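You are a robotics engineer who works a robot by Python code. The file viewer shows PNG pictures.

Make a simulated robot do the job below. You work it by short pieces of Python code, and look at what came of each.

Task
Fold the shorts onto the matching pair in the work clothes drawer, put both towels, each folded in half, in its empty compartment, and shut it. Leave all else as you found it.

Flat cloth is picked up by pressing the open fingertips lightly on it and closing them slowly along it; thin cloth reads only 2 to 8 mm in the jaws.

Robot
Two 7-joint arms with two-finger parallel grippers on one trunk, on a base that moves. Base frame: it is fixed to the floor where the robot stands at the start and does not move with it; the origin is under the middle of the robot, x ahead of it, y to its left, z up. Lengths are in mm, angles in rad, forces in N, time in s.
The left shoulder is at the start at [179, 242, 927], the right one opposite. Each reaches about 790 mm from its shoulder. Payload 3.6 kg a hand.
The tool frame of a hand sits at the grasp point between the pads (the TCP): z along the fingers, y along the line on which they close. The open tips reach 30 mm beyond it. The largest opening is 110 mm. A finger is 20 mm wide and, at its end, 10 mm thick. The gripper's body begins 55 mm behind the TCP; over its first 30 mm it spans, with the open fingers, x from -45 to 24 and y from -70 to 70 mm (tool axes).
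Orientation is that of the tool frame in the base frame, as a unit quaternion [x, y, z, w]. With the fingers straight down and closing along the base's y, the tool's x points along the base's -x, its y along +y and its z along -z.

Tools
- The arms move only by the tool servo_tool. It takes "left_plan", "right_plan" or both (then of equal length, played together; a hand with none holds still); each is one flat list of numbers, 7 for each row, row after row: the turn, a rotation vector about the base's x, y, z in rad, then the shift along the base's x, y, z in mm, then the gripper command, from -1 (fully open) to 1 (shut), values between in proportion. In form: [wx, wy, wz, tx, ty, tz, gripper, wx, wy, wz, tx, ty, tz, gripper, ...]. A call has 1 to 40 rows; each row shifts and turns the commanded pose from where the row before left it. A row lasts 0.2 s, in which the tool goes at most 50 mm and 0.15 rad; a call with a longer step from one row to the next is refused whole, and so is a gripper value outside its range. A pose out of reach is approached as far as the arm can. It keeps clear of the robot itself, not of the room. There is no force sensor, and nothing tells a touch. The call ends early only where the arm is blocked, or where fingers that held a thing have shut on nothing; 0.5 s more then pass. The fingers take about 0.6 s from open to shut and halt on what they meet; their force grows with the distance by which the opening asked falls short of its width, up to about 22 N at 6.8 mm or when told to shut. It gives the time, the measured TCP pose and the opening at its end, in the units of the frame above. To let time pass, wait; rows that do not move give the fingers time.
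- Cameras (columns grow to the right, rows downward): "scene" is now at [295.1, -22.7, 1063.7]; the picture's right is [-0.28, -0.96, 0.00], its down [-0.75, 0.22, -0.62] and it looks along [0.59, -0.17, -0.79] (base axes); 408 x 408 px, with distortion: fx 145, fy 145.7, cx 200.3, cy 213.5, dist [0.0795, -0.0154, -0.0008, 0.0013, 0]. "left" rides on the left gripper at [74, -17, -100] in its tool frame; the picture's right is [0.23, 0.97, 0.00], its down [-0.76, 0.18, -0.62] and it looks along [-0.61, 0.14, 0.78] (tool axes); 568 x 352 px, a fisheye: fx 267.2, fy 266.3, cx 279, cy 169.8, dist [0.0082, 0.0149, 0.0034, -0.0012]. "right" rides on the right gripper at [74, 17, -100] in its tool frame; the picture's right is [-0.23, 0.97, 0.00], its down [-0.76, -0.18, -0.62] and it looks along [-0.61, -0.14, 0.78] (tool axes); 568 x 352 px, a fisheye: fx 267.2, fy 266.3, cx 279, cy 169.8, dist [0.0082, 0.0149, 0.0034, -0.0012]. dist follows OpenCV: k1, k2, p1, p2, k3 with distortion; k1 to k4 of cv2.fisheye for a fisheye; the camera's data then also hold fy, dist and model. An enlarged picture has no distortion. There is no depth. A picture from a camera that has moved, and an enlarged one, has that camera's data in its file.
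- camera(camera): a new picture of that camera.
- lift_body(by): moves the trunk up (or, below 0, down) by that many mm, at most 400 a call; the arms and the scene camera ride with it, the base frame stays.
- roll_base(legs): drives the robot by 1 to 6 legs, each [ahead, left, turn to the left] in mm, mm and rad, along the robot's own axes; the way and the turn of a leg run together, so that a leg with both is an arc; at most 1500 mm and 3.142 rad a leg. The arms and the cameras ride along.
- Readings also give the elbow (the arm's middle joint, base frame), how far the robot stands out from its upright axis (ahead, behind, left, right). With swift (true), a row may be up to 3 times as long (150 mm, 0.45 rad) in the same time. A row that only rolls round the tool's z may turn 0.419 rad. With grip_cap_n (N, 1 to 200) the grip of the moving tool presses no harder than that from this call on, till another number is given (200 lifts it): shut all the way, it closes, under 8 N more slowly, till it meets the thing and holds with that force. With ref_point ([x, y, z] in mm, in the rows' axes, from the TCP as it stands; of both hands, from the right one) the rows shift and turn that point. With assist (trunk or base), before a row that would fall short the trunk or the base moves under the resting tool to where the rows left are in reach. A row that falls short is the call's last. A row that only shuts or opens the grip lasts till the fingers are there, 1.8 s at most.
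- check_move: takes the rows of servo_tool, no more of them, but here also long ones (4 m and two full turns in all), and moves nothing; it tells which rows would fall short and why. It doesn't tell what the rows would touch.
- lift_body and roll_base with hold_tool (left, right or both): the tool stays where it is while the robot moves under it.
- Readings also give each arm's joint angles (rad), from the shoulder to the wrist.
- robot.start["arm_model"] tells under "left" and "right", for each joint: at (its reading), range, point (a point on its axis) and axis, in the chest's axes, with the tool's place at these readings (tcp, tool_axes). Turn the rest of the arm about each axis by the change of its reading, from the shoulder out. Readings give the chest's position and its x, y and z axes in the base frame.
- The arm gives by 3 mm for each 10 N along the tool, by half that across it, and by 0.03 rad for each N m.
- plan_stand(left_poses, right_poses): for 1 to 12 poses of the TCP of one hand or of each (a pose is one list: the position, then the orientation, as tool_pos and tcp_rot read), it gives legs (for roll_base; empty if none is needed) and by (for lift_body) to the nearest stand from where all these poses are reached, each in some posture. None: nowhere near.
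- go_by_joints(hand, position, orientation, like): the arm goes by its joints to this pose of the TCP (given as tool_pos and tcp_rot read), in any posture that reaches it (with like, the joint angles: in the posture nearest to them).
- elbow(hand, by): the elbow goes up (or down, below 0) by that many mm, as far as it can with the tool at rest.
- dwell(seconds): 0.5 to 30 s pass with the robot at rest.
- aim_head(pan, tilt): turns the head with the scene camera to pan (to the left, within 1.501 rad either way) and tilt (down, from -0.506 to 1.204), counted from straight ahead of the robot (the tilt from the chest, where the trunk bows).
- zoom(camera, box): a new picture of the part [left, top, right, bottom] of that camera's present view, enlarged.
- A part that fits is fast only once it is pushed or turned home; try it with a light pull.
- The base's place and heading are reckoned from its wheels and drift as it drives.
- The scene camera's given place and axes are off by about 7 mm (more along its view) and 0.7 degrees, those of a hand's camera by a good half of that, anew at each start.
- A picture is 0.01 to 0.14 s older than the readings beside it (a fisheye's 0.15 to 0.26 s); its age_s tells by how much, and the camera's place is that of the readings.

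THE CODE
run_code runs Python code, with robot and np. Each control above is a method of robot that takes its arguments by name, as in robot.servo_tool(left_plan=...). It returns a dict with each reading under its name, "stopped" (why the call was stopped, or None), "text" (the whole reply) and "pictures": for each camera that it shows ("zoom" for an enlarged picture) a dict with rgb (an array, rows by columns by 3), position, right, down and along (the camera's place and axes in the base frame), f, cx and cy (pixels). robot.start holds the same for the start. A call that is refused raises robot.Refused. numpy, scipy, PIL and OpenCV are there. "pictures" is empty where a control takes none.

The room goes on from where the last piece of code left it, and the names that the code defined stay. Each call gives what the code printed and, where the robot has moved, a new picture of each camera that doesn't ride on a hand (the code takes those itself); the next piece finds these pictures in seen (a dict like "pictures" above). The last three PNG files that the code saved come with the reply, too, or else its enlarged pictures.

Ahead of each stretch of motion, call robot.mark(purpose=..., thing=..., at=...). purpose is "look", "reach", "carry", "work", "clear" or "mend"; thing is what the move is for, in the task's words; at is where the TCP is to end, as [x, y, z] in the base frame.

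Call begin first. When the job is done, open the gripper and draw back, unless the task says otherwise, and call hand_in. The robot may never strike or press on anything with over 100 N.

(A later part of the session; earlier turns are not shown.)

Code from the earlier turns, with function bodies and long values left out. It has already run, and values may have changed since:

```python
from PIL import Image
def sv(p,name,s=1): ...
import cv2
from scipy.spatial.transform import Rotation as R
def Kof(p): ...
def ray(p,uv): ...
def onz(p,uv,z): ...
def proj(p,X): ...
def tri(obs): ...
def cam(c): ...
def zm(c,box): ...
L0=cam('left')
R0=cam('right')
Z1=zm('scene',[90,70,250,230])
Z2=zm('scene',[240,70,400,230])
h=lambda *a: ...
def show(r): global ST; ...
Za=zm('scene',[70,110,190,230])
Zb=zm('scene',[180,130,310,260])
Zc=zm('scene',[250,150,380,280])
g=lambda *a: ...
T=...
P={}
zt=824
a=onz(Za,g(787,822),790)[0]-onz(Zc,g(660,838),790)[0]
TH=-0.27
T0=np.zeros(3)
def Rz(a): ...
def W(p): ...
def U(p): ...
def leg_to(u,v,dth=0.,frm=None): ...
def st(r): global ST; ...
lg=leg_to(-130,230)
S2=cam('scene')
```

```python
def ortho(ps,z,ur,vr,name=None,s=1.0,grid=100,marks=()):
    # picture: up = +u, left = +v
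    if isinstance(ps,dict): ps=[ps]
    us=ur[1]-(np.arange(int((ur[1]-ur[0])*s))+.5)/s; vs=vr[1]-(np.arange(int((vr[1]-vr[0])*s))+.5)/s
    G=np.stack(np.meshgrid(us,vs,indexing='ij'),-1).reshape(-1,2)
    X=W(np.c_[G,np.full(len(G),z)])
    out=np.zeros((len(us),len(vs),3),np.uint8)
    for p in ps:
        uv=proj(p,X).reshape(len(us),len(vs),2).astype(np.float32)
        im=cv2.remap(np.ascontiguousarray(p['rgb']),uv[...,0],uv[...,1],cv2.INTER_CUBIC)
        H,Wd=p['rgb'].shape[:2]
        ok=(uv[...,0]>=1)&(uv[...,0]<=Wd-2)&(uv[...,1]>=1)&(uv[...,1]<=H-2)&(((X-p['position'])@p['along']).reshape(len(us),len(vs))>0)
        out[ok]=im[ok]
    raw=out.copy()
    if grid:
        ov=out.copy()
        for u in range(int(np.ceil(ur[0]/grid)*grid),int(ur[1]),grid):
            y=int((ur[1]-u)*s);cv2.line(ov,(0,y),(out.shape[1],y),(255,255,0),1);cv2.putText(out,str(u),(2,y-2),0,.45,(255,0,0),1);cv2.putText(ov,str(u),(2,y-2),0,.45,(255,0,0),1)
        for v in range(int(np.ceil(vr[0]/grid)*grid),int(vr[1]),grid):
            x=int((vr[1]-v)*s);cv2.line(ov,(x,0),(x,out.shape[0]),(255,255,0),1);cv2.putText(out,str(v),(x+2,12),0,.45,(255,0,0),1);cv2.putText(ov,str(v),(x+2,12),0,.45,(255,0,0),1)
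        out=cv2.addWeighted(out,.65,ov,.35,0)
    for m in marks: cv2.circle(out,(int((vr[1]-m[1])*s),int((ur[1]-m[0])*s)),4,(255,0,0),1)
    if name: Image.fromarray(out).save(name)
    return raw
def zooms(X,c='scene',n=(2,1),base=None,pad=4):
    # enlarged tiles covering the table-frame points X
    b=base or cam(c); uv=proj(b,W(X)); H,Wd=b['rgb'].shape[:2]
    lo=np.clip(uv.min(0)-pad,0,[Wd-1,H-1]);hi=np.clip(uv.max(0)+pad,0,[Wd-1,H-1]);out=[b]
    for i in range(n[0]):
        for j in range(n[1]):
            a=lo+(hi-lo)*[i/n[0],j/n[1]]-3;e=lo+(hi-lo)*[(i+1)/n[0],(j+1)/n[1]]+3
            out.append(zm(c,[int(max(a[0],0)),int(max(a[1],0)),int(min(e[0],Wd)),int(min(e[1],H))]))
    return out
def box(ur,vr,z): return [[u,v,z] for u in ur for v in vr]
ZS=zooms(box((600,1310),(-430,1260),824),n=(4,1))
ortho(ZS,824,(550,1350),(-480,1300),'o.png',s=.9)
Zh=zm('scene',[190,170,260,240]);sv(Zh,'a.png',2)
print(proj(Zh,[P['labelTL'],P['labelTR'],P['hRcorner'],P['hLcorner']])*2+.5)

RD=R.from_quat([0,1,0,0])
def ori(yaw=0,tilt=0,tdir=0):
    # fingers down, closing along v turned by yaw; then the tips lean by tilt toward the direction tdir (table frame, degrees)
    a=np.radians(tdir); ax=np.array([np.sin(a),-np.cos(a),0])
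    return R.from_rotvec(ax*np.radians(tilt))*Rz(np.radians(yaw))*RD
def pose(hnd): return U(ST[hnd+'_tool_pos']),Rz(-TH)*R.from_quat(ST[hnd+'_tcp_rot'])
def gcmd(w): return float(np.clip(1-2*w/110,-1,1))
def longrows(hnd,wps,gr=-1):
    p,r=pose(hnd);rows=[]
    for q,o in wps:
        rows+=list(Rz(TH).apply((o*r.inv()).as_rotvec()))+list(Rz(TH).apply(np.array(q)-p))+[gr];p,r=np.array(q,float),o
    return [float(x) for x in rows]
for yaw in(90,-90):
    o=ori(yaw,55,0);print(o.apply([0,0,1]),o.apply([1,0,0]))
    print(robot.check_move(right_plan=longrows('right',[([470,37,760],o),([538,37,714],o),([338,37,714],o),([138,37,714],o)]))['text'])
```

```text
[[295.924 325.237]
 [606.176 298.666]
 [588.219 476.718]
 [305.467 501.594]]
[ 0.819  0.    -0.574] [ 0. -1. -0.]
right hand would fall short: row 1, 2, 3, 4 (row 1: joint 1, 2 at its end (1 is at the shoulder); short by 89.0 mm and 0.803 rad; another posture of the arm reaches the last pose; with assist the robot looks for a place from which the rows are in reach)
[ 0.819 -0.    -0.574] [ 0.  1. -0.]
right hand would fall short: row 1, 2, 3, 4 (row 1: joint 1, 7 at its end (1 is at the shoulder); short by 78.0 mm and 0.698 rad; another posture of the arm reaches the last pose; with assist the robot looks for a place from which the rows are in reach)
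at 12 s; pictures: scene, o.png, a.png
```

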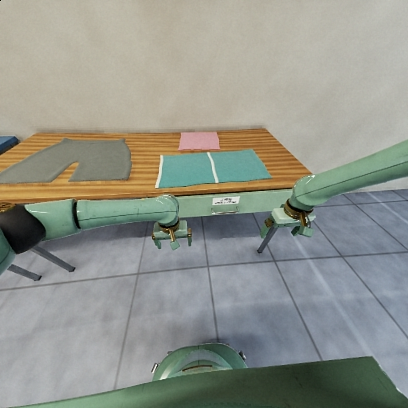

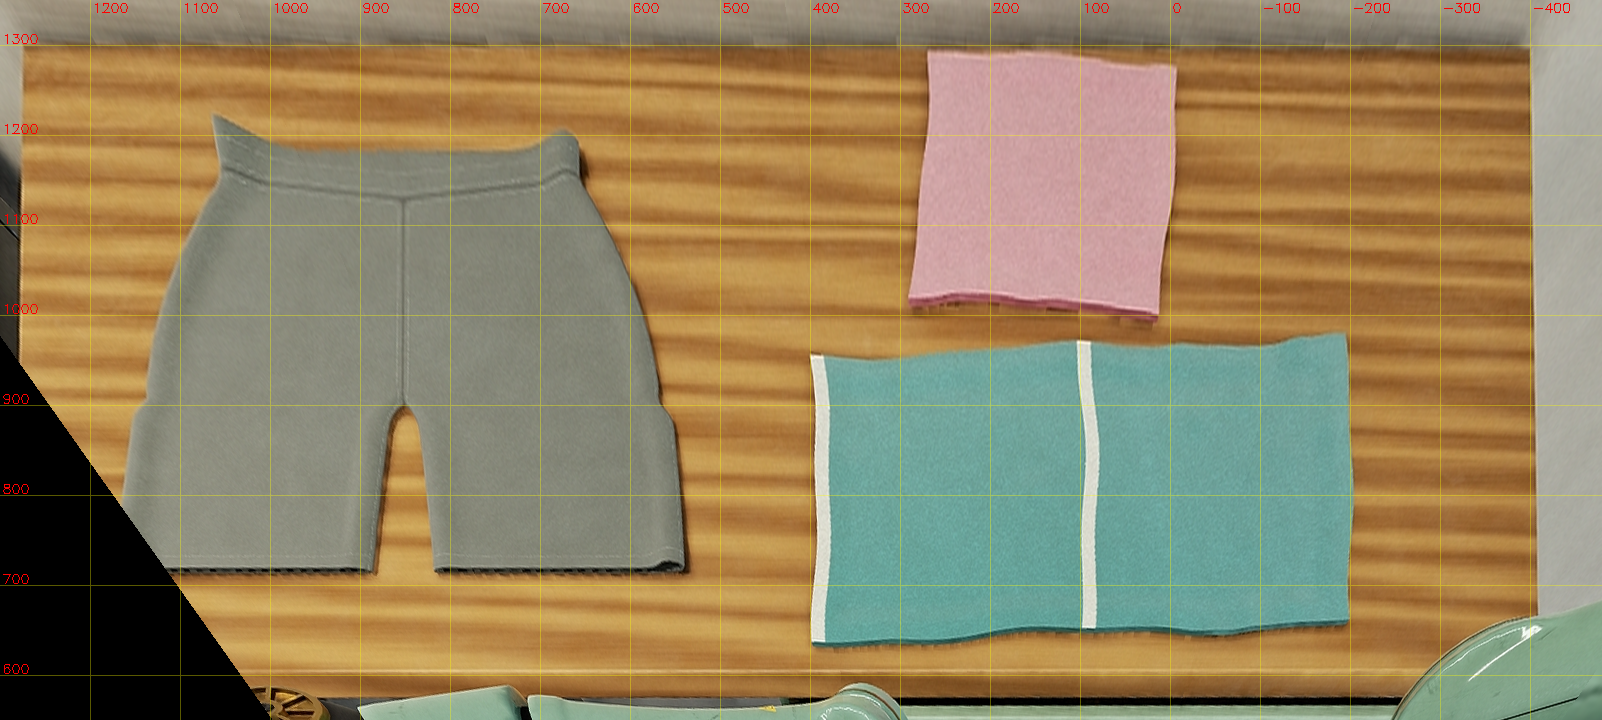

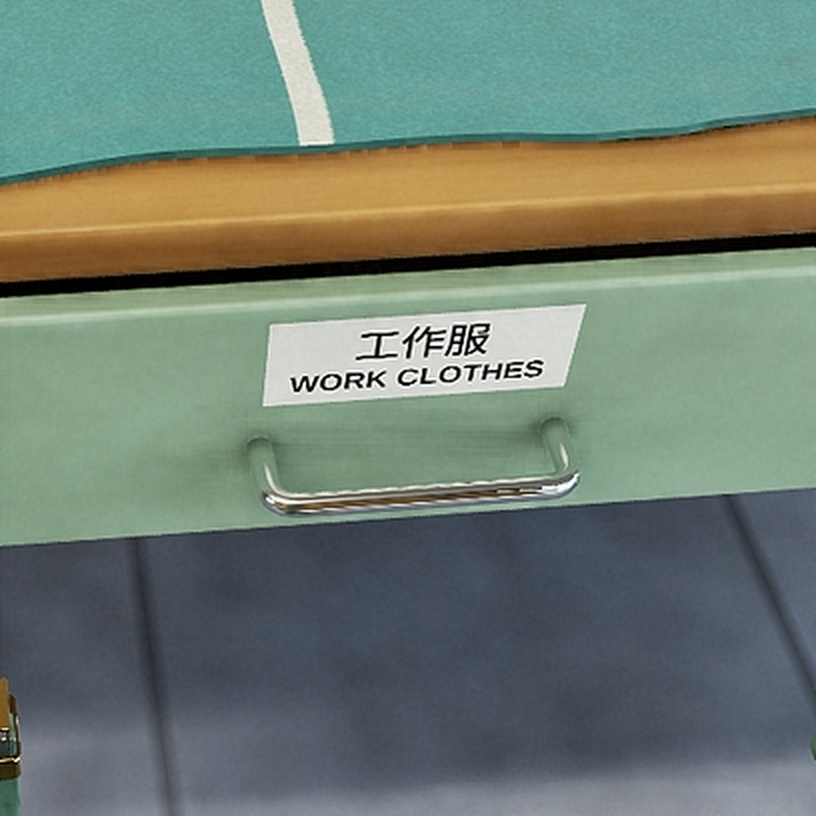

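```python
from scipy.optimize import least_squares
AM=robot.start['arm_model']
def rot(ax,a):
    K=np.array([[0,-ax[2],ax[1]],[ax[2],0,-ax[0]],[-ax[1],ax[0],0]]);return np.eye(3)+np.sin(a)*K+(1-np.cos(a))*K@K
for m in AM.values():
    m['A']=np.array(m['axis']);m['A']/=np.linalg.norm(m['A'],axis=1,keepdims=True);m['Pn']=np.array(m['point']);m['lo'],m['hi']=np.array(m['range']).T
    m['R0']=R.from_matrix(np.array(m['tool_axes']).T).as_matrix()
def fk(hnd,q):
    m=AM[hnd];Rm=np.eye(3);t=np.zeros(3);pts=[];axs=[]
    for i in range(7):
        pts.append(Rm@m['Pn'][i]+t);axs.append(Rm@m['A'][i])
        Ri=rot(m['A'][i],q[i]-m['at'][i]);t=t+Rm@(m['Pn'][i]-Ri@m['Pn'][i]);Rm=Rm@Ri
    return Rm@np.array(m['tcp'])+t,Rm@m['R0'],np.array(pts),np.array(axs)
def chest():
    return U(ST['chest position']),Rz(-TH).as_matrix()@np.array(ST['chest axes']).T
def chest_at(u,v,yaw,z):
    pit=np.interp(z,[886,936,1136,1236,1400],[0.55,0.465,0.196,0.108,0.03])
    return np.array([u,v,z])+Rz(yaw).apply([362*np.sin(pit),0,0]),(Rz(yaw)*R.from_rotvec([0,pit,0])).as_matrix()
def ik(hnd,p,o,q0,ch=None,wreg=2.0,qref=None):
    c,C=ch or chest();pc=C.T@(np.array(p)-c);Oc=C.T@o.as_matrix();m=AM[hnd]
    qr=np.array(q0 if qref is None else qref)
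    def f(q):
        x,Rm,_,_=fk(hnd,q);return np.r_[x-pc,300*R.from_matrix(Rm@Oc.T).as_rotvec(),wreg*(q-qr)]
    def J(q):
        x,Rm,pts,axs=fk(hnd,q);return np.vstack([np.cross(axs,x-pts).T,300*axs.T,wreg*np.eye(7)])
    s=least_squares(f,np.clip(q0,m['lo']+.031,m['hi']-.031),J,bounds=(m['lo']+.03,m['hi']-.03),max_nfev=60)
    el=C@fk(hnd,s.x)[2][3]+c
    return s.x,float(np.linalg.norm(s.fun[:6])),el
def margin(hnd,q): m=AM[hnd];return float(np.minimum(q-m['lo'],m['hi']-q).min())
def postures(hnd,p,o,ch=None,n=40,seed=0):
    rg=np.random.default_rng(seed);m=AM[hnd];out=[]
    for i in range(n):
        q,e,el=ik(hnd,p,o,rg.uniform(m['lo'],m['hi']),ch,wreg=.3)
        if e<2: out.append((q,margin(hnd,q),el))
    return sorted(out,key=lambda a:-a[1])
for hnd in('left','right'):
    c,C=chest();x,Rm,_,_=fk(hnd,ST[hnd+'_joint angles']);print(C@x+c,pose(hnd)[0])
    print(hnd,'zero',fk(hnd,np.zeros(7))[0],fk(hnd,np.zeros(7))[1].round(2).tolist(),fk(hnd,np.zeros(7))[3].round(2).tolist())
for yaw in(90,-90):
    print(yaw)
    for q,mg,el in postures('right',[538,49,714],ori(yaw,55,0))[:10]: print(q,round(mg,2),el.round())
print('down')
for q,mg,el in postures('right',[350,0,900],ori())[:14]: print(q,round(mg,2),el.round())
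```

```text
[361.748 305.162 778.438] [362.599 305.692 777.9  ]
left zero [  20.     241.637 -790.053] [[-1.0, -0.0, 0.0], [-0.0, 1.0, -0.0], [-0.0, -0.0, -1.0]] [[0.0, -1.0, 0.0], [1.0, 0.0, 0.0], [-0.0, 0.0, 1.0], [0.0, -1.0, 0.0], [-0.0, 0.0, 1.0], [-0.0, -0.87, 0.5], [-0.0, 0.0, 1.0]]
[333.686 -94.005 825.513] [334.338 -93.821 825.1  ]
right zero [  19.708 -241.674 -789.879] [[-1.0, -0.0, 0.0], [-0.0, 1.0, -0.0], [-0.0, -0.0, -1.0]] [[0.0, -1.0, 0.0], [-1.0, 0.0, -0.0], [0.0, -0.0, -1.0], [0.0, -1.0, 0.0], [0.0, -0.0, -1.0], [0.0, -0.87, -0.5], [0.0, -0.0, -1.0]]
90
[ 1.199  0.486 -1.684  1.223  0.209 -0.863  0.343] 0.88 [ 204. -123.  973.]
[ 0.991  0.472 -1.307  1.223  0.156 -0.852  0.043] 0.87 [ 175. -119.  933.]
[ 0.959  0.464 -1.248  1.223  0.147 -0.85  -0.006] 0.86 [ 170. -117.  927.]
[ 0.748  0.348 -0.821  1.223  0.087 -0.82  -0.383] 0.75 [136. -89. 886.]
[ 1.279  0.473 -1.83   1.223  0.229 -0.863  0.458] 0.74 [ 215. -119.  989.]
[ 0.58   0.091 -0.317  1.223  0.028 -0.761 -0.919] 0.49 [104. -22. 853.]
[ 1.452  0.401 -2.166  1.223  0.275 -0.857  0.734] 0.4 [ 239. -102. 1024.]
[ 0.548 -0.13   0.022  1.223  0.012 -0.712 -1.335] 0.27 [ 95.  37. 851.]
[ 0.549 -0.076 -0.059  1.223  2.78   0.724  1.535] 0.08 [ 96.  22. 850.]
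[ 1.6    0.266 -2.51   1.223  0.319 -0.839  1.043] 0.06 [ 259.  -67. 1058.]
-90
[ 0.757  0.356 -0.842  1.223  0.09  -0.822  2.779] 0.22 [138. -91. 888.]
[ 0.573 -0.295  0.281  1.223  0.02  -0.677  1.48 ] 0.11 [ 97.  80. 863.]
[ 0.551 -0.049 -0.1    1.223  2.778  0.729 -1.559] 0.08 [ 96.  15. 850.]
[ 0.547 -0.119  0.006  1.223  2.785  0.714 -1.683] 0.08 [ 95.  34. 851.]
[ 0.586 -0.332  0.343  1.223  0.025 -0.67   1.403] 0.07 [ 99.  89. 867.]
[ 0.778  0.372 -0.887  1.223  2.807  0.825 -0.752] 0.06 [141. -95. 892.]
[ 0.78   0.374 -0.892  1.223  2.807  0.826 -0.747] 0.06 [142. -96. 893.]
[ 0.858  0.423 -1.055  1.223  0.12  -0.838  2.972] 0.03 [ 154. -108.  908.]
[ 0.904  0.444 -1.143  1.223  2.832  0.844 -0.535] 0.03 [ 162. -113.  917.]
[ 1.077  0.487 -1.465  1.223  0.178 -0.858 -2.972] 0.03 [ 187. -123.  950.]
down
[ 1.302  0.855 -1.111  1.927  2.094 -2.197  1.758] 0.59 [ 169. -221. 1043.]
[ 1.435  0.889 -1.284  1.927  2.071 -2.048  1.693] 0.59 [ 172. -227. 1068.]
[ 1.589  0.907 -1.48   1.927  2.059 -1.898  1.631] 0.59 [ 175. -231. 1096.]
[ 1.808  0.901 -1.757  1.927  2.057 -1.7    1.55 ] 0.59 [ 179. -229. 1135.]
[ 1.901  0.886 -1.876  1.926 -2.044  1.615 -2.59 ] 0.41 [ 181. -227. 1152.]
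[ 1.085  0.749 -0.812  1.926  2.194 -2.542  1.935] 0.32 [ 164. -200.  994.]
[ 1.668  0.909 -1.58   1.926 -2.234  1.825 -2.689] 0.31 [ 177. -231. 1110.]
[-0.832  2.451  0.701  1.927 -1.621  1.154 -2.477] 0.12 [ 191. -187. 1243.]
[-1.068  2.306  1.04   1.927  2.079 -1.446  1.442] 0.08 [ 185. -217. 1186.]
[-0.797  2.485  0.646  1.927  2.171 -1.1    1.261] 0.08 [ 192. -179. 1253.]
[ 0.989  0.669 -0.665  1.926  2.351 -2.832  2.132] 0.03 [ 161. -182.  968.]
[-0.753  2.536  0.572  1.927 -1.484  1.024 -2.48 ] 0.03 [ 193. -167. 1266.]
[-0.753  2.536  0.572  1.927  2.206 -1.024  1.21 ] 0.03 [ 193. -167. 1266.]
[-0.753  2.536  0.572  1.927 -1.484  1.024 -2.48 ] 0.03 [ 193. -167. 1266.]
at 12 s; pictures: none, as the robot has not moved
```

```python
from scipy.interpolate import CubicSpline, PchipInterpolator
oH=ori(90,55,0);zH=oH.apply([0,0,1]);bar=np.array([550,49,705.])
pre=bar-zH*130
qpre,e,el=ik('right',pre,oH,np.array([1.05,0.6,-1.4,1.5,0.2,-0.9,0.1]));print(pre,qpre,e,el)
c,C=chest();q0=np.array(ST['right_joint angles'])
for s in np.linspace(0,1,11):
    x,Rm,pts,_=fk('right',q0+(qpre-q0)*s);print(round(s,1),(C@x+c).round(),(C@Rm[:,2]).round(2),(C@pts[3]+c).round())

def sample(p0,o0,g0,wps,n,ease=True):
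    # wps: list of (pos, ori, grip width or None, time share); smooth curve through them, n rows
    ts=np.r_[0,np.cumsum([w[3] for w in wps])];ts=ts/ts[-1]
    Ps=np.array([p0]+[w[0] for w in wps],float);Os=[o0]
    for w in wps: Os.append(w[1] if w[1] is not None else Os[-1])
    G=[g0]
    for w in wps: G.append(G[-1] if w[2] is None else gcmd(w[2]))
    x=np.arange(1,n+1)/n
    if ease:
        a=min(.3,2.0/n); xx=np.linspace(0,1,2001); vv=np.minimum(1,np.minimum(xx,1-xx)/a+.15); ss=np.cumsum(vv);ss=(ss-ss[0])/(ss[-1]-ss[0]);x=np.interp(x,xx,ss)
    Pp=PchipInterpolator(ts,Ps)(x);out=[]
    for k,t in enumerate(x):
        i=min(np.searchsorted(ts,t,side='right')-1,len(wps)-1);f=(t-ts[i])/(ts[i+1]-ts[i])
        out.append((Pp[k],R.from_rotvec((Os[i+1]*Os[i].inv()).as_rotvec()*f)*Os[i],G[i]+(G[i+1]-G[i])*f))
    return out
GR={'left':-1.,'right':-1.}
def torows(p,o,path):
    rows=[]
    for q,r_,g_ in path:
        rows.append(list(Rz(TH).apply((r_*o.inv()).as_rotvec()))+list(Rz(TH).apply(q-p))+[float(np.clip(g_,-1,1))]);p,o=q,r_
    return np.array(rows)
def plan(left=None,right=None,v=36,w=.13,nmin=2,ease=True):
    # waypoints: (pos[,ori[,width[,share]]]); v: most mm a row
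    H={k:[list(x)+[None]*(4-len(x)) for x in a] for k,a in(('left',left),('right',right)) if a}
    st0={k:pose(k) for k in H}
    for k,a in H.items():
        p,o=st0[k]
        for x in a:
            x[0]=p if x[0] is None else np.array(x[0],float); x[1]=o if x[1] is None else x[1]
            if x[3] is None: x[3]=max(np.linalg.norm(x[0]-p)/v,(x[1]*o.inv()).magnitude()/w,.3)
            p,o=x[0],x[1]
    if len(H)==2 and len(H['left'])==len(H['right']):
        for a,b in zip(H['left'],H['right']): a[3]=b[3]=max(a[3],b[3])
    for n in range(nmin,200):
        paths={k:sample(*st0[k],GR[k],a,n,ease) for k,a in H.items()};rows={k:torows(*st0[k],paths[k]) for k in H}
        if all(np.linalg.norm(r_[:,3:6],axis=1).max()<=min(v*1.15,49.5) and np.linalg.norm(r_[:,:3],axis=1).max()<=min(w*1.15,.148) for r_ in rows.values()): break
    return rows,paths
def chk(pl):
    rows=pl[0];n=len(next(iter(rows.values())))
    return n,robot.check_move(**{k+'_plan':r_[:40].ravel().tolist() for k,r_ in rows.items()})['text']
def run(pl,**kw):
    rows=pl[0];n=len(next(iter(rows.values())))
    for i in range(0,n,40):
        r=robot.servo_tool(**{k+'_plan':r_[i:i+40].ravel().tolist() for k,r_ in rows.items()},**kw)
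        for k,r_ in rows.items(): GR[k]=float(r_[i:i+40][-1,6])
        if r.get('stopped'): break
    st(r)
    for k in rows: print('  miss',k,pose(k)[0]-pl[1][k][-1][0],'rows',n)
    if r.get('stopped'): print(r['text'][:600])
    return r
def mark(pu,th,at): robot.mark(purpose=pu,thing=th,at=[float(x) for x in W(at)])
def goj(hnd,p,o,like):
    return st(robot.go_by_joints(hand=hnd,position=W(p).tolist(),orientation=(Rz(TH)*o).as_quat().tolist(),like=[float(x) for x in like]))
```

```text
[443.51   49.    779.565] [ 0.953  0.733 -1.342  1.838  0.3   -1.283  0.219] 0.01633393308684673 [ 139.317 -190.619  953.86 ]
0.0 [334. -94. 826.] [-0.01  0.   -1.  ] [ 184. -197. 1240.]
0.1 [ 332. -191.  848.] [ 0.09 -0.12 -0.99] [ 133. -239. 1249.]
0.2 [ 311. -266.  854.] [ 0.14 -0.21 -0.97] [  82. -273. 1239.]
0.3 [ 283. -313.  840.] [ 0.17 -0.26 -0.95] [  37. -298. 1212.]
0.4 [ 262. -329.  809.] [ 0.19 -0.28 -0.94] [   4. -312. 1170.]
0.5 [ 258. -317.  770.] [ 0.23 -0.28 -0.93] [ -13. -316. 1120.]
0.6 [ 274. -278.  734.] [ 0.3  -0.26 -0.92] [ -11. -309. 1067.]
0.7 [ 308. -217.  711.] [ 0.39 -0.23 -0.89] [   9. -292. 1019.]
0.8 [ 355. -139.  708.] [ 0.52 -0.18 -0.83] [  44. -266.  982.]
0.9 [404. -49. 731.] [ 0.67 -0.1  -0.73] [  89. -232.  959.]
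1.0 [444.  49. 780.] [ 0.82  0.   -0.57] [ 139. -191.  954.]
at 12 s; pictures: none, as the robot has not moved
```

```python
mark('reach','work clothes drawer handle',pre)
r=goj('right',pre,oH,qpre)
R1=cam('right');S3=cam('scene');sv(R1,'r.png',2)
Zh=zm('scene',[190,170,260,240]);sv(Zh,'a.png',2)
```

```text
t 15.3 stop None base [-129.533  238.593] 0.009 chest [ -58.855  237.402 1135.6  ]
  left [362.572 305.788 777.8  ] z [ 0.003 -0.004 -1.   ] y [-0.009  1.    -0.004] w 109.9 q [ 1.508  0.349 -1.742  1.559  1.778 -1.56   1.726] el [ 249.  561. 1049.]
  right [444.094  48.719 779.2  ] z [ 0.818  0.003 -0.575] y [-0.575 -0.    -0.818] w 109.9 q [ 0.962  0.737 -1.353  1.84   0.304 -1.281  0.225] el [ 140. -192.  956.]
at 15 s; pictures: scene, r.png, a.png
```

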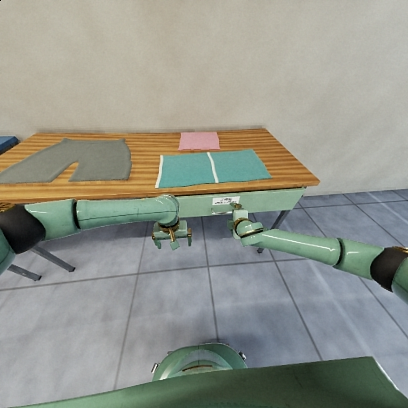

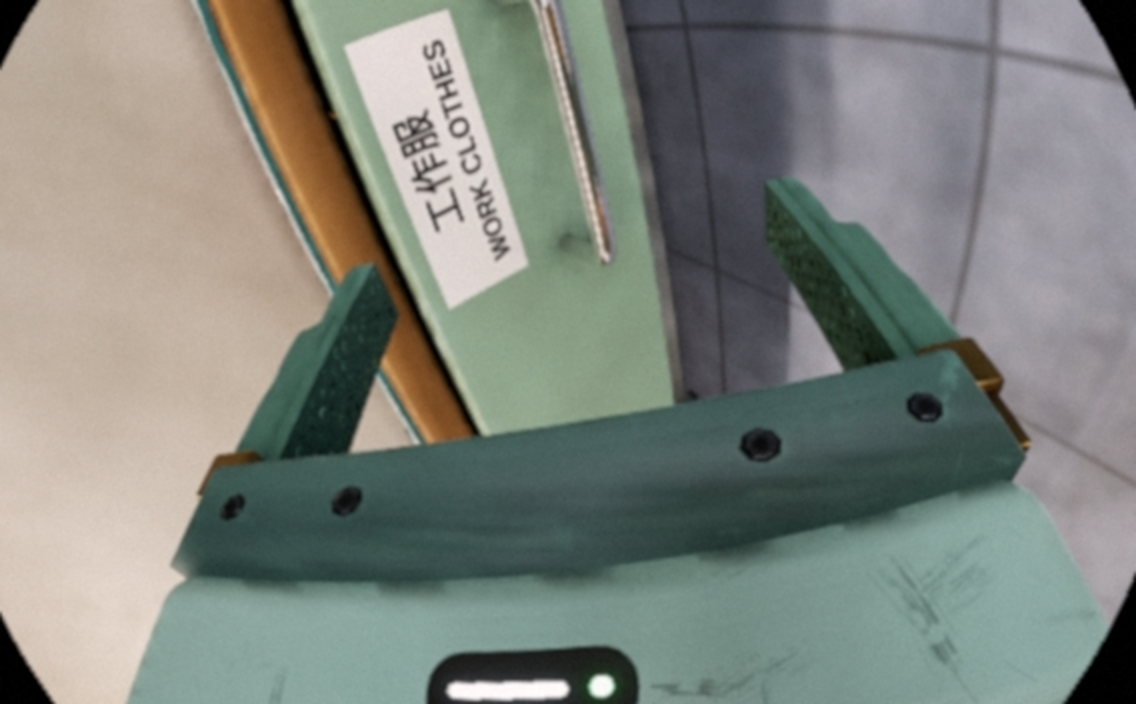

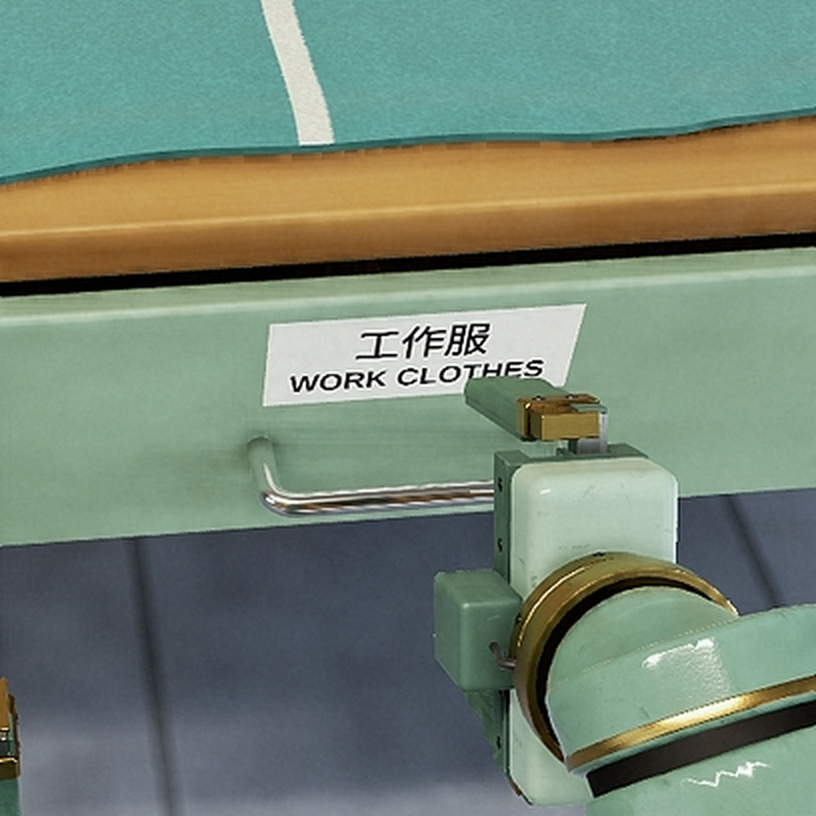

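```python
for k,a,b in [('TL',(449,309),(270,325)),('BL',(528,265),(263,406)),('TR',(345,47),(586,304)),('BR',(447,10),(565,385)),('hL',(605,256),(277,503)),('root',(572,242),(259,447))]:
    X,e=tri([(R1,h(*a)),(Zh,h(*b))]);print(k,U(X),np.round(e,1))
# bar line in the hand picture
for a in [(545,10),(575,125),(598,230)]:
    print([U(onz(R1,h(*a),z)[0]).round(1) for z in (700,705,710)])
print(proj(R1,W([bar,bar+[0,60,0],bar-[0,60,0]]))*2)
# finger tips in the hand picture
p,o=pose('right')
print(proj(R1,W([p+o.apply([x,y,30]) for x in(10,-10) for y in(-55,55)]))*2)
```

```text
TL [593.015 117.528 770.668] [2.9 2.9]
BL [592.397 117.443 720.348] [3.3 3.3]
TR [597.779 -24.225 768.548] [2.1 2.1]
BR [597.417 -24.708 717.909] [2.3 2.3]
hL [556.908 114.06  692.852] [3.3 3.3]
root [592.854 117.634 690.667] [4.6 4.6]
[array([542.2, -12.6, 700. ]), array([534.5, -13. , 705. ]), array([526.8, -13.5, 710. ])]
[array([540.9,  38.5, 700. ]), array([533.3,  35.9, 705. ]), array([525.6,  33.4, 710. ])]
[array([541.6,  91.2, 700. ]), array([534. ,  86.5, 705. ]), array([526.4,  81.9, 710. ])]
[[558.7   148.12 ]
 [586.176 260.391]
 [524.917  17.513]]
[[370.989 269.465]
 [749.73  190.831]
 [396.673 321.963]
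 [752.533 253.079]]
at 15 s; pictures: none, as the robot has not moved
```

```python
bar=np.array([553,48,699.]);gp=bar-zH*15
mark('reach','work clothes drawer handle',gp)
pl=plan(right=[(bar-zH*60,oH,40),(gp,oH,40)],left=[([300,470,900],ori()),([270,540,960],ori())])
print(chk(pl))
r=run(pl)
R2=cam('right');sv(R2,'r.png',2)
```

```text
(9, 'every row is in reach')
t 17.6 stop None base [-129.533  238.593] 0.009 chest [ -58.812  237.622 1135.5  ]
  left [269.771 539.502 960.5  ] z [ 0.002 -0.002 -1.   ] y [ 0.003  1.    -0.002] w 109.9 q [ 1.936  1.232 -1.691  2.232  2.248 -1.901  1.597] el [  87.  765. 1150.]
  right [540.707  47.546 707.3  ] z [ 0.82   0.001 -0.572] y [-0.572 -0.002 -0.82 ] w 40.0 q [ 1.035  0.469 -1.398  1.19   0.145 -0.831  0.119] el [ 182. -119.  941.]
  miss left [-0.229 -0.498  0.5  ] rows 9
  miss right [-0.005 -0.454 -0.304] rows 9
at 18 s; pictures: scene, r.png
```

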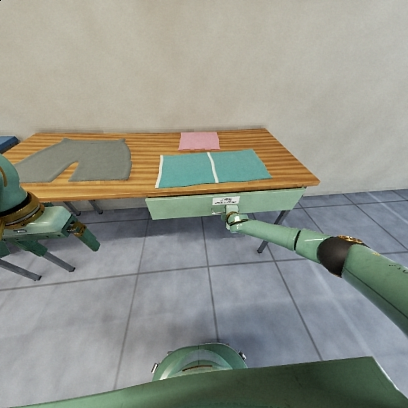

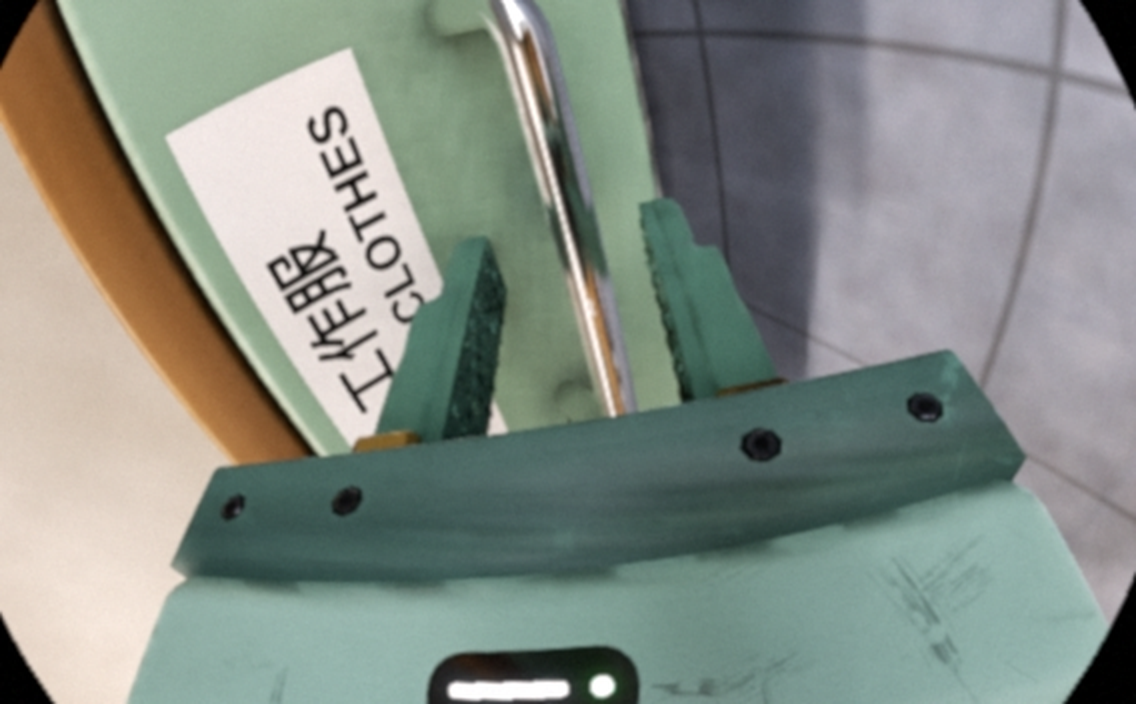

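```python
Xs=[]
for a,b in [((345,47),(167,137)),((447,10),(350,48)),((572,242),(575,400))]:
    X,e=tri([(R1,h(*a)),(R2,h(*b))]);print(U(X),np.round(e,1));Xs.append(U(X))
face=np.mean([x[0] for x in Xs[:2]]);print(face)
assert 583<face<603
mark('work','work clothes drawer',gp-[300,0,0])
r=st(robot.servo_tool(right_plan=[0,0,0,0,0,0,1]));GR['right']=1
if 4<ST['right_gripper_width']<20:
    p,o=pose('right')
    r=run(plan(right=[(p-[300,0,0],o)],v=22))
S4=cam('scene');sv(S4,'s.png',2.5);sv(cam('right'),'r.png',1.5)
```

```text
[591.794 -23.024 768.715] [0.5 0.5]
[594.554 -23.419 717.48 ] [0.5 0.5]
[580.051 113.914 692.464] [0.8 0.8]
593.1736296124951
t 18.1 stop None base [-129.56  238.69] 0.009 chest [ -58.592  237.579 1135.4  ]
  left [270.28  539.539 960.2  ] z [ 0.  0. -1.] y [0.003 1.    0.   ] w 109.9 q [ 1.936  1.23  -1.691  2.231  2.248 -1.902  1.599] el [  87.  765. 1150.]
  right [538.732  47.933 705.5  ] z [ 0.817  0.001 -0.576] y [-0.576 -0.006 -0.817] w 11.6 q [ 1.033  0.471 -1.401  1.196  0.15  -0.834  0.115] el [ 181. -119.  940.]
t 21.3 stop None base [-129.533  238.593] 0.009 chest [ -58.802  237.21  1135.4  ]
  left [270.264 539.223 960.3  ] z [ 0.  0. -1.] y [0.003 1.    0.   ] w 109.9 q [ 1.936  1.23  -1.691  2.231  2.248 -1.902  1.599] el [  87.  765. 1150.]
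  right [242.363  45.805 709.2  ] z [ 0.824 -0.009 -0.567] y [-0.567 -0.002 -0.824] w 11.9 q [ 0.459  0.85  -1.438  2.133 -0.182 -1.543  0.553] el [  26. -219.  913.]
  miss right [ 3.63  -2.128  3.7  ] rows 14
at 21 s; pictures: scene, s.png, r.png
```

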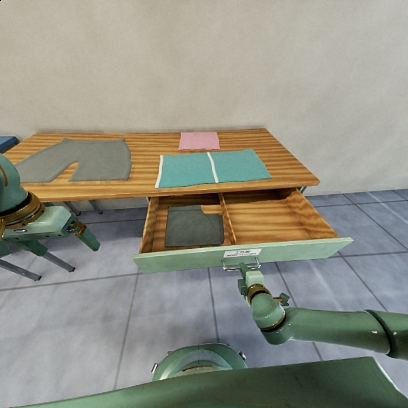

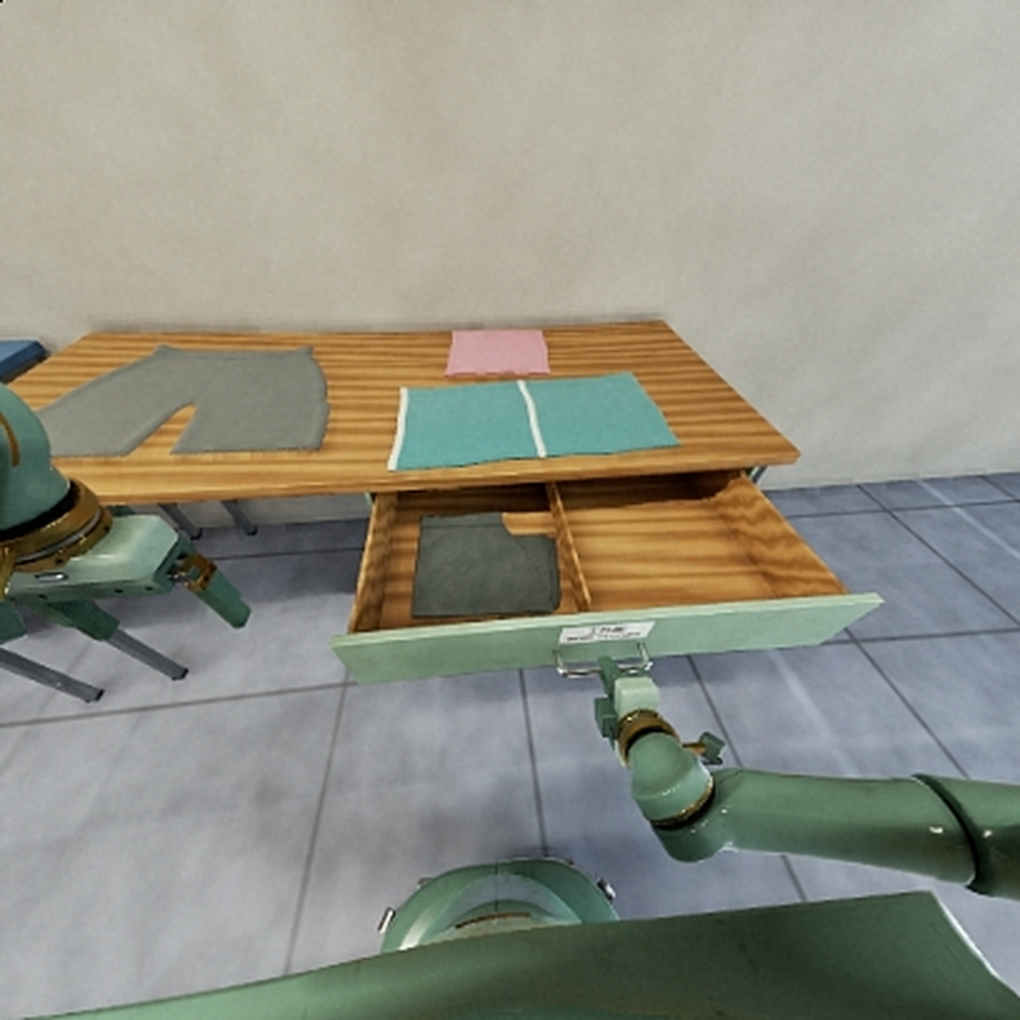

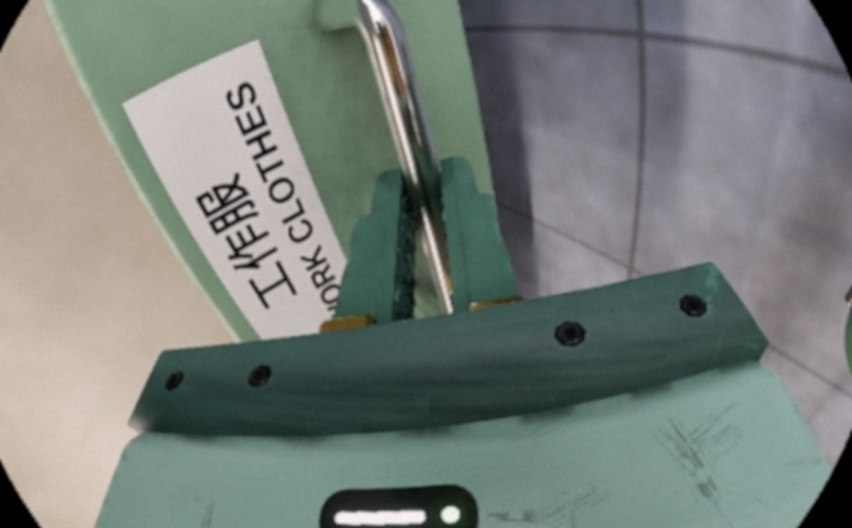

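```python
Zd=zm('scene',[140,180,240,280]);Ze=zm('scene',[210,150,360,300]);Zf=zm('scene',[160,190,230,260])
sv(Zd,'a.png',2.5);sv(Zf,'b.png',2.5)
ortho([S4,Ze,Zd],665,(250,850),(-420,520),'o.png',s=1.3,grid=50)
```

```text
at 21 s; pictures: a.png, b.png, o.png
```

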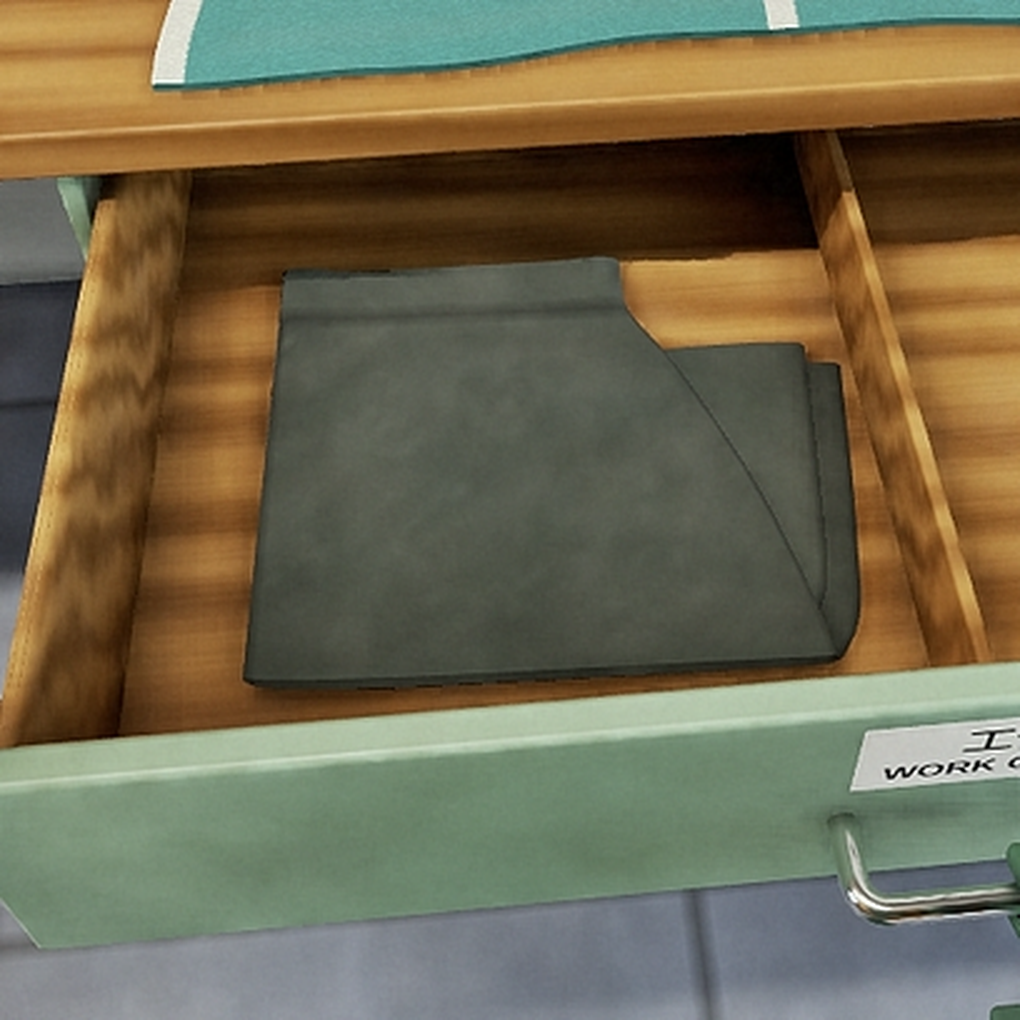

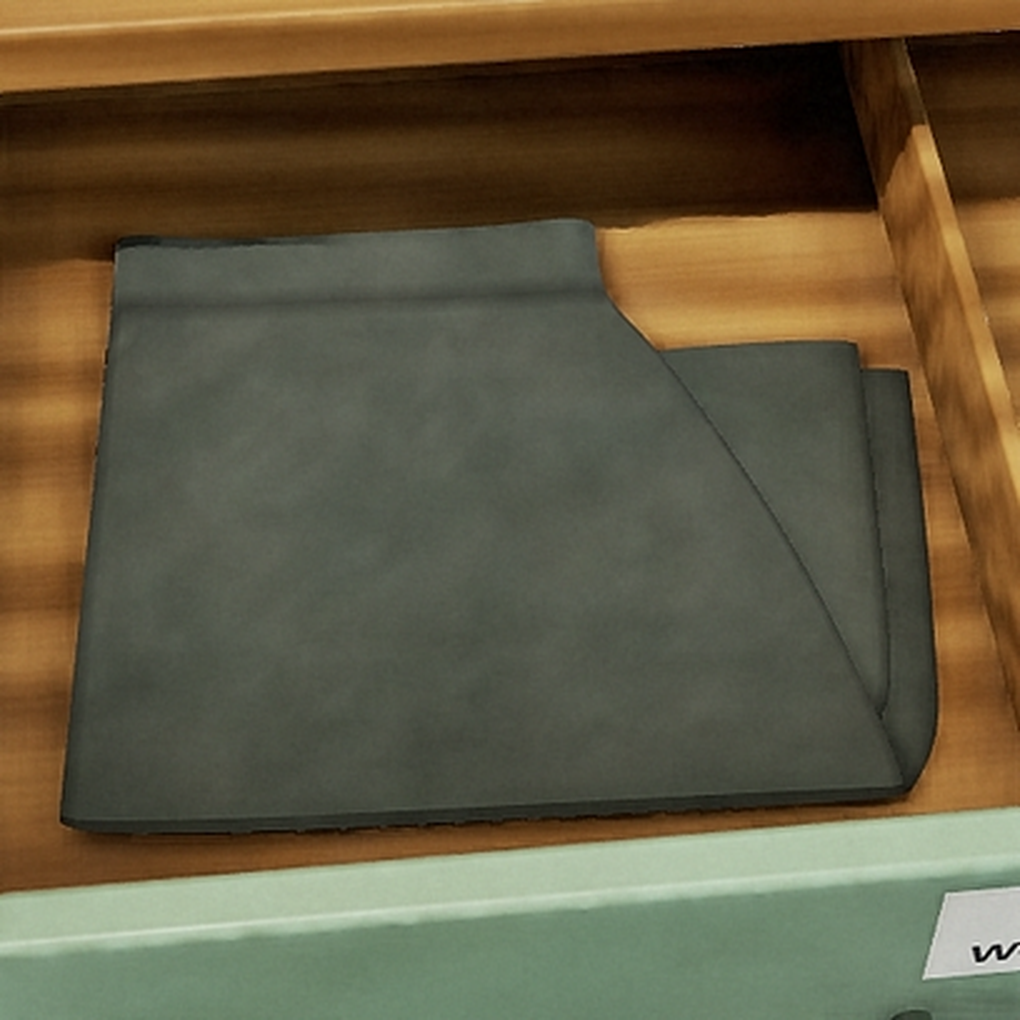

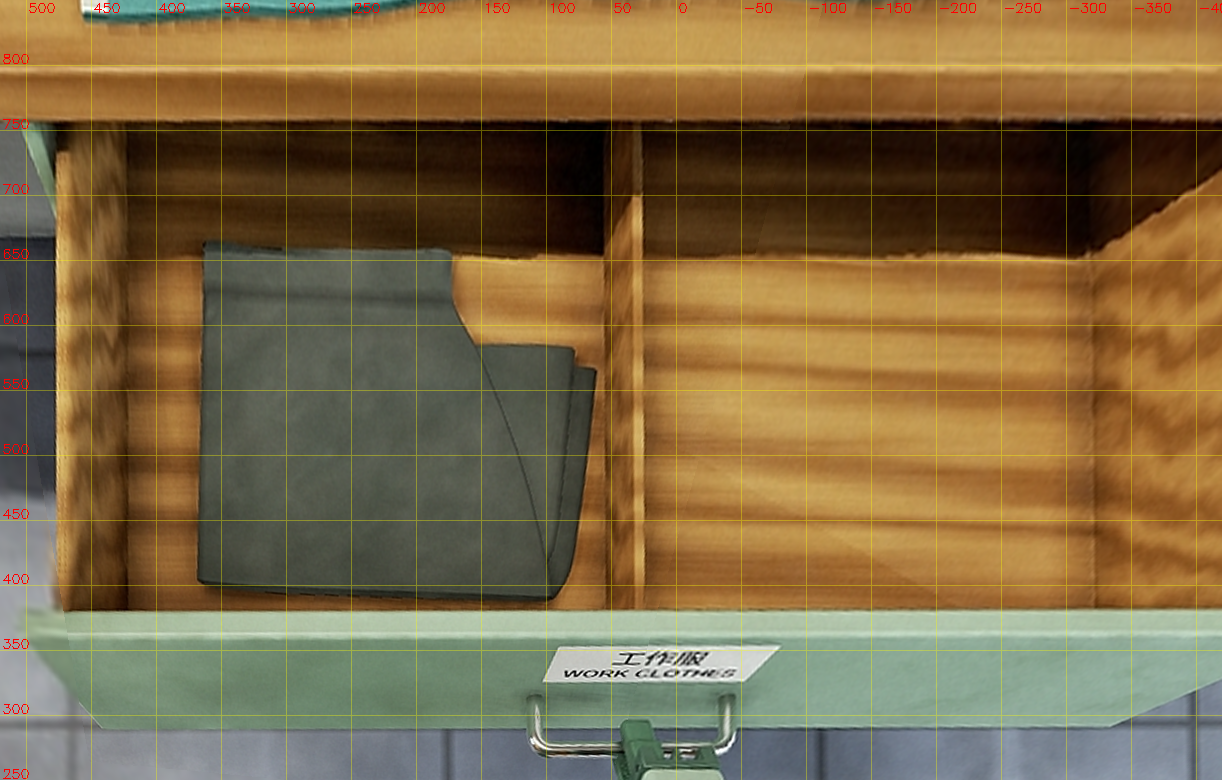

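```python
p,o=pose('right')
print(chk(plan(right=[(p-[100,0,0],o)],v=15)))
mark('work','work clothes drawer',p-[100,0,0])
for i in range(4):
    p,o=pose('right')
    r=run(plan(right=[(p-[25,0,0],o)],v=13,ease=False))
    moved=p[0]-pose('right')[0][0];print('moved',moved)
    if moved<21 or r.get('stopped') or ST['right_gripper_width']>13.5 or ST['right_gripper_width']<9: break
S5=cam('scene');sv(S5,'s.png',2.5);sv(cam('right'),'r.png',1.5)
```

```text
(8, 'every row is in reach')
t 22.0 stop None base [-129.533  238.593] 0.009 chest [ -58.871  237.087 1135.4  ]
  left [270.344 538.934 960.1  ] z [ 0.  0. -1.] y [0.003 1.    0.   ] w 109.9 q [ 1.936  1.23  -1.691  2.231  2.248 -1.902  1.599] el [  87.  765. 1150.]
  right [217.568  45.791 709.4  ] z [ 0.825 -0.008 -0.564] y [-0.564 -0.003 -0.825] w 11.9 q [ 0.398  0.86  -1.449  2.166 -0.232 -1.581  0.581] el [  11. -221.  912.]
  miss right [ 0.205 -0.014  0.2  ] rows 2
moved 24.794551905291087
t 22.7 stop None base [-129.533  238.593] 0.009 chest [ -58.968  237.06  1135.4  ]
  left [270.221 539.004 960.1  ] z [ 0.  0. -1.] y [0.003 1.    0.   ] w 109.9 q [ 1.936  1.23  -1.691  2.231  2.248 -1.902  1.599] el [  87.  765. 1150.]
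  right [193.432  45.648 709.7  ] z [ 0.826 -0.011 -0.563] y [-0.563 -0.001 -0.826] w 11.9 q [ 0.337  0.869 -1.463  2.19  -0.29  -1.618  0.609] el [  -2. -224.  911.]
  miss right [ 0.864 -0.143  0.3  ] rows 2
moved 24.136269936464885
t 23.4 stop None base [-129.533  238.593] 0.009 chest [ -58.679  237.14  1135.1  ]
  left [270.221 539.004 960.1  ] z [ 0.  0. -1.] y [0.003 1.    0.   ] w 109.9 q [ 1.937  1.23  -1.691  2.231  2.25  -1.902  1.599] el [  87.  765. 1150.]
  right [167.454  45.411 710.   ] z [ 0.826 -0.011 -0.563] y [-0.563 -0.001 -0.826] w 11.9 q [ 0.295  0.878 -1.503  2.211 -0.337 -1.672  0.654] el [ -14. -225.  911.]
  miss right [-0.978 -0.238  0.3  ] rows 2
moved 25.977750124598998
t 24.1 stop None base [-129.533  238.593] 0.009 chest [ -58.609  237.263 1135.1  ]
  left [270.29  539.127 960.2  ] z [ 0.  0. -1.] y [0.003 1.    0.   ] w 109.9 q [ 1.937  1.23  -1.691  2.231  2.25  -1.902  1.599] el [  87.  765. 1150.]
  right [142.933  45.161 710.1  ] z [ 0.826 -0.013 -0.564] y [-0.564 -0.001 -0.826] w 11.9 q [ 0.23   0.881 -1.52   2.224 -0.396 -1.705  0.684] el [ -28. -226.  911.]
  miss right [ 0.478 -0.25   0.1  ] rows 2
moved 24.521778295011245
at 24 s; pictures: scene, s.png, r.png
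```

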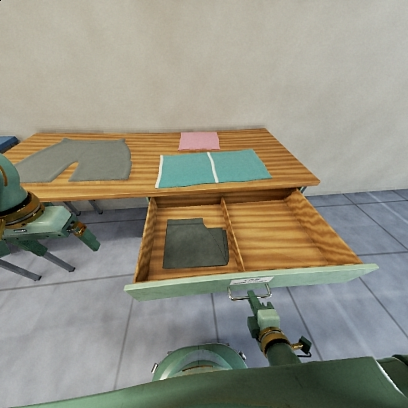

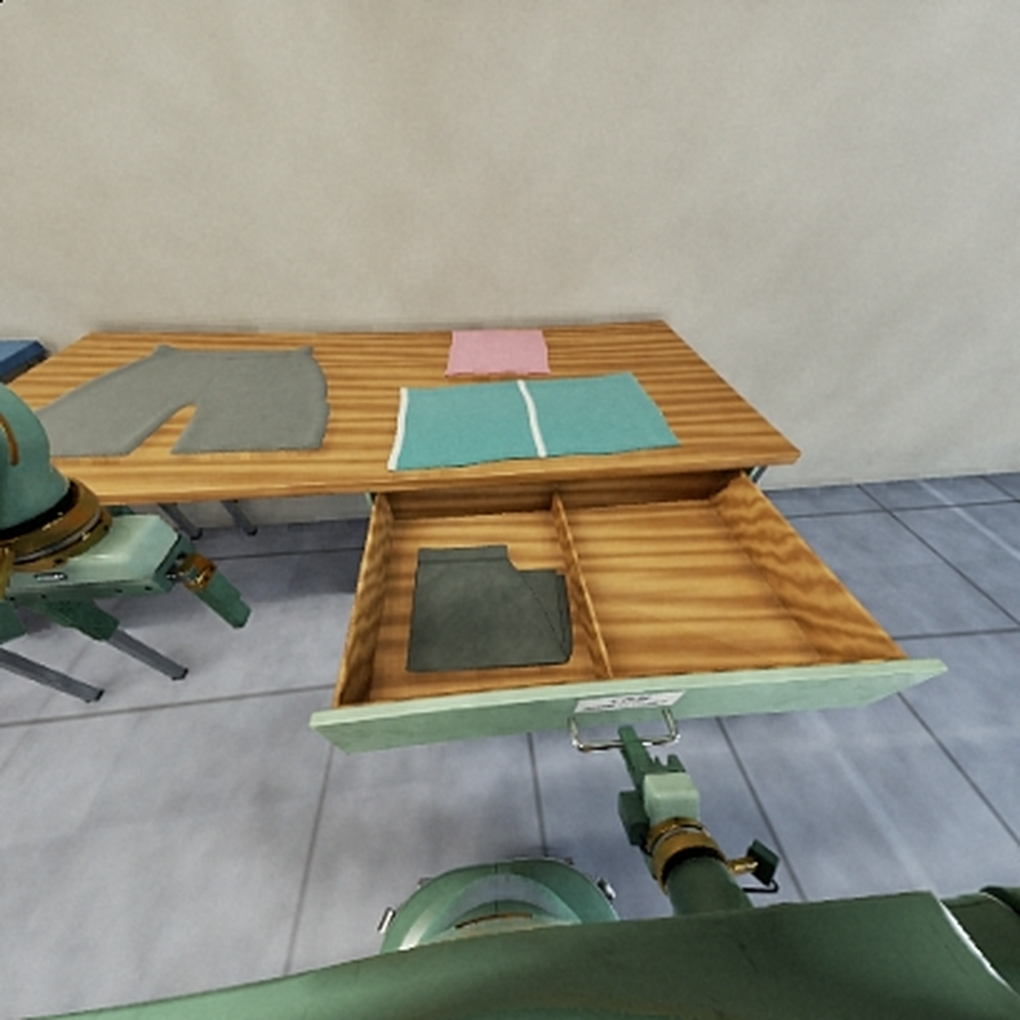

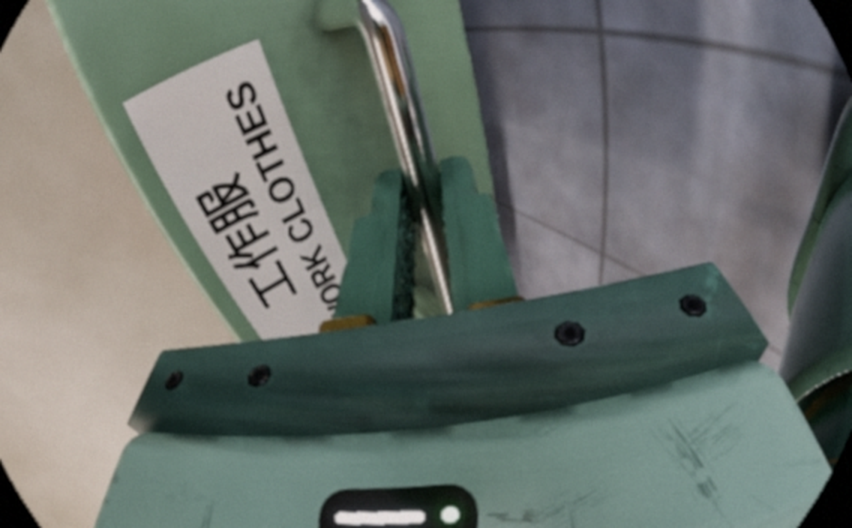

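```python
Zd2=zm('scene',[130,185,250,305]);Ze2=zm('scene',[210,150,380,320])
sv(Zd2,'a.png',2.5);sv(Ze2,'b.png',2.5)
ortho([S5,Ze2,Zd2],665,(150,750),(-420,520),'o.png',s=1.3,grid=50)
```

```text
at 24 s; pictures: a.png, b.png, o.png
```

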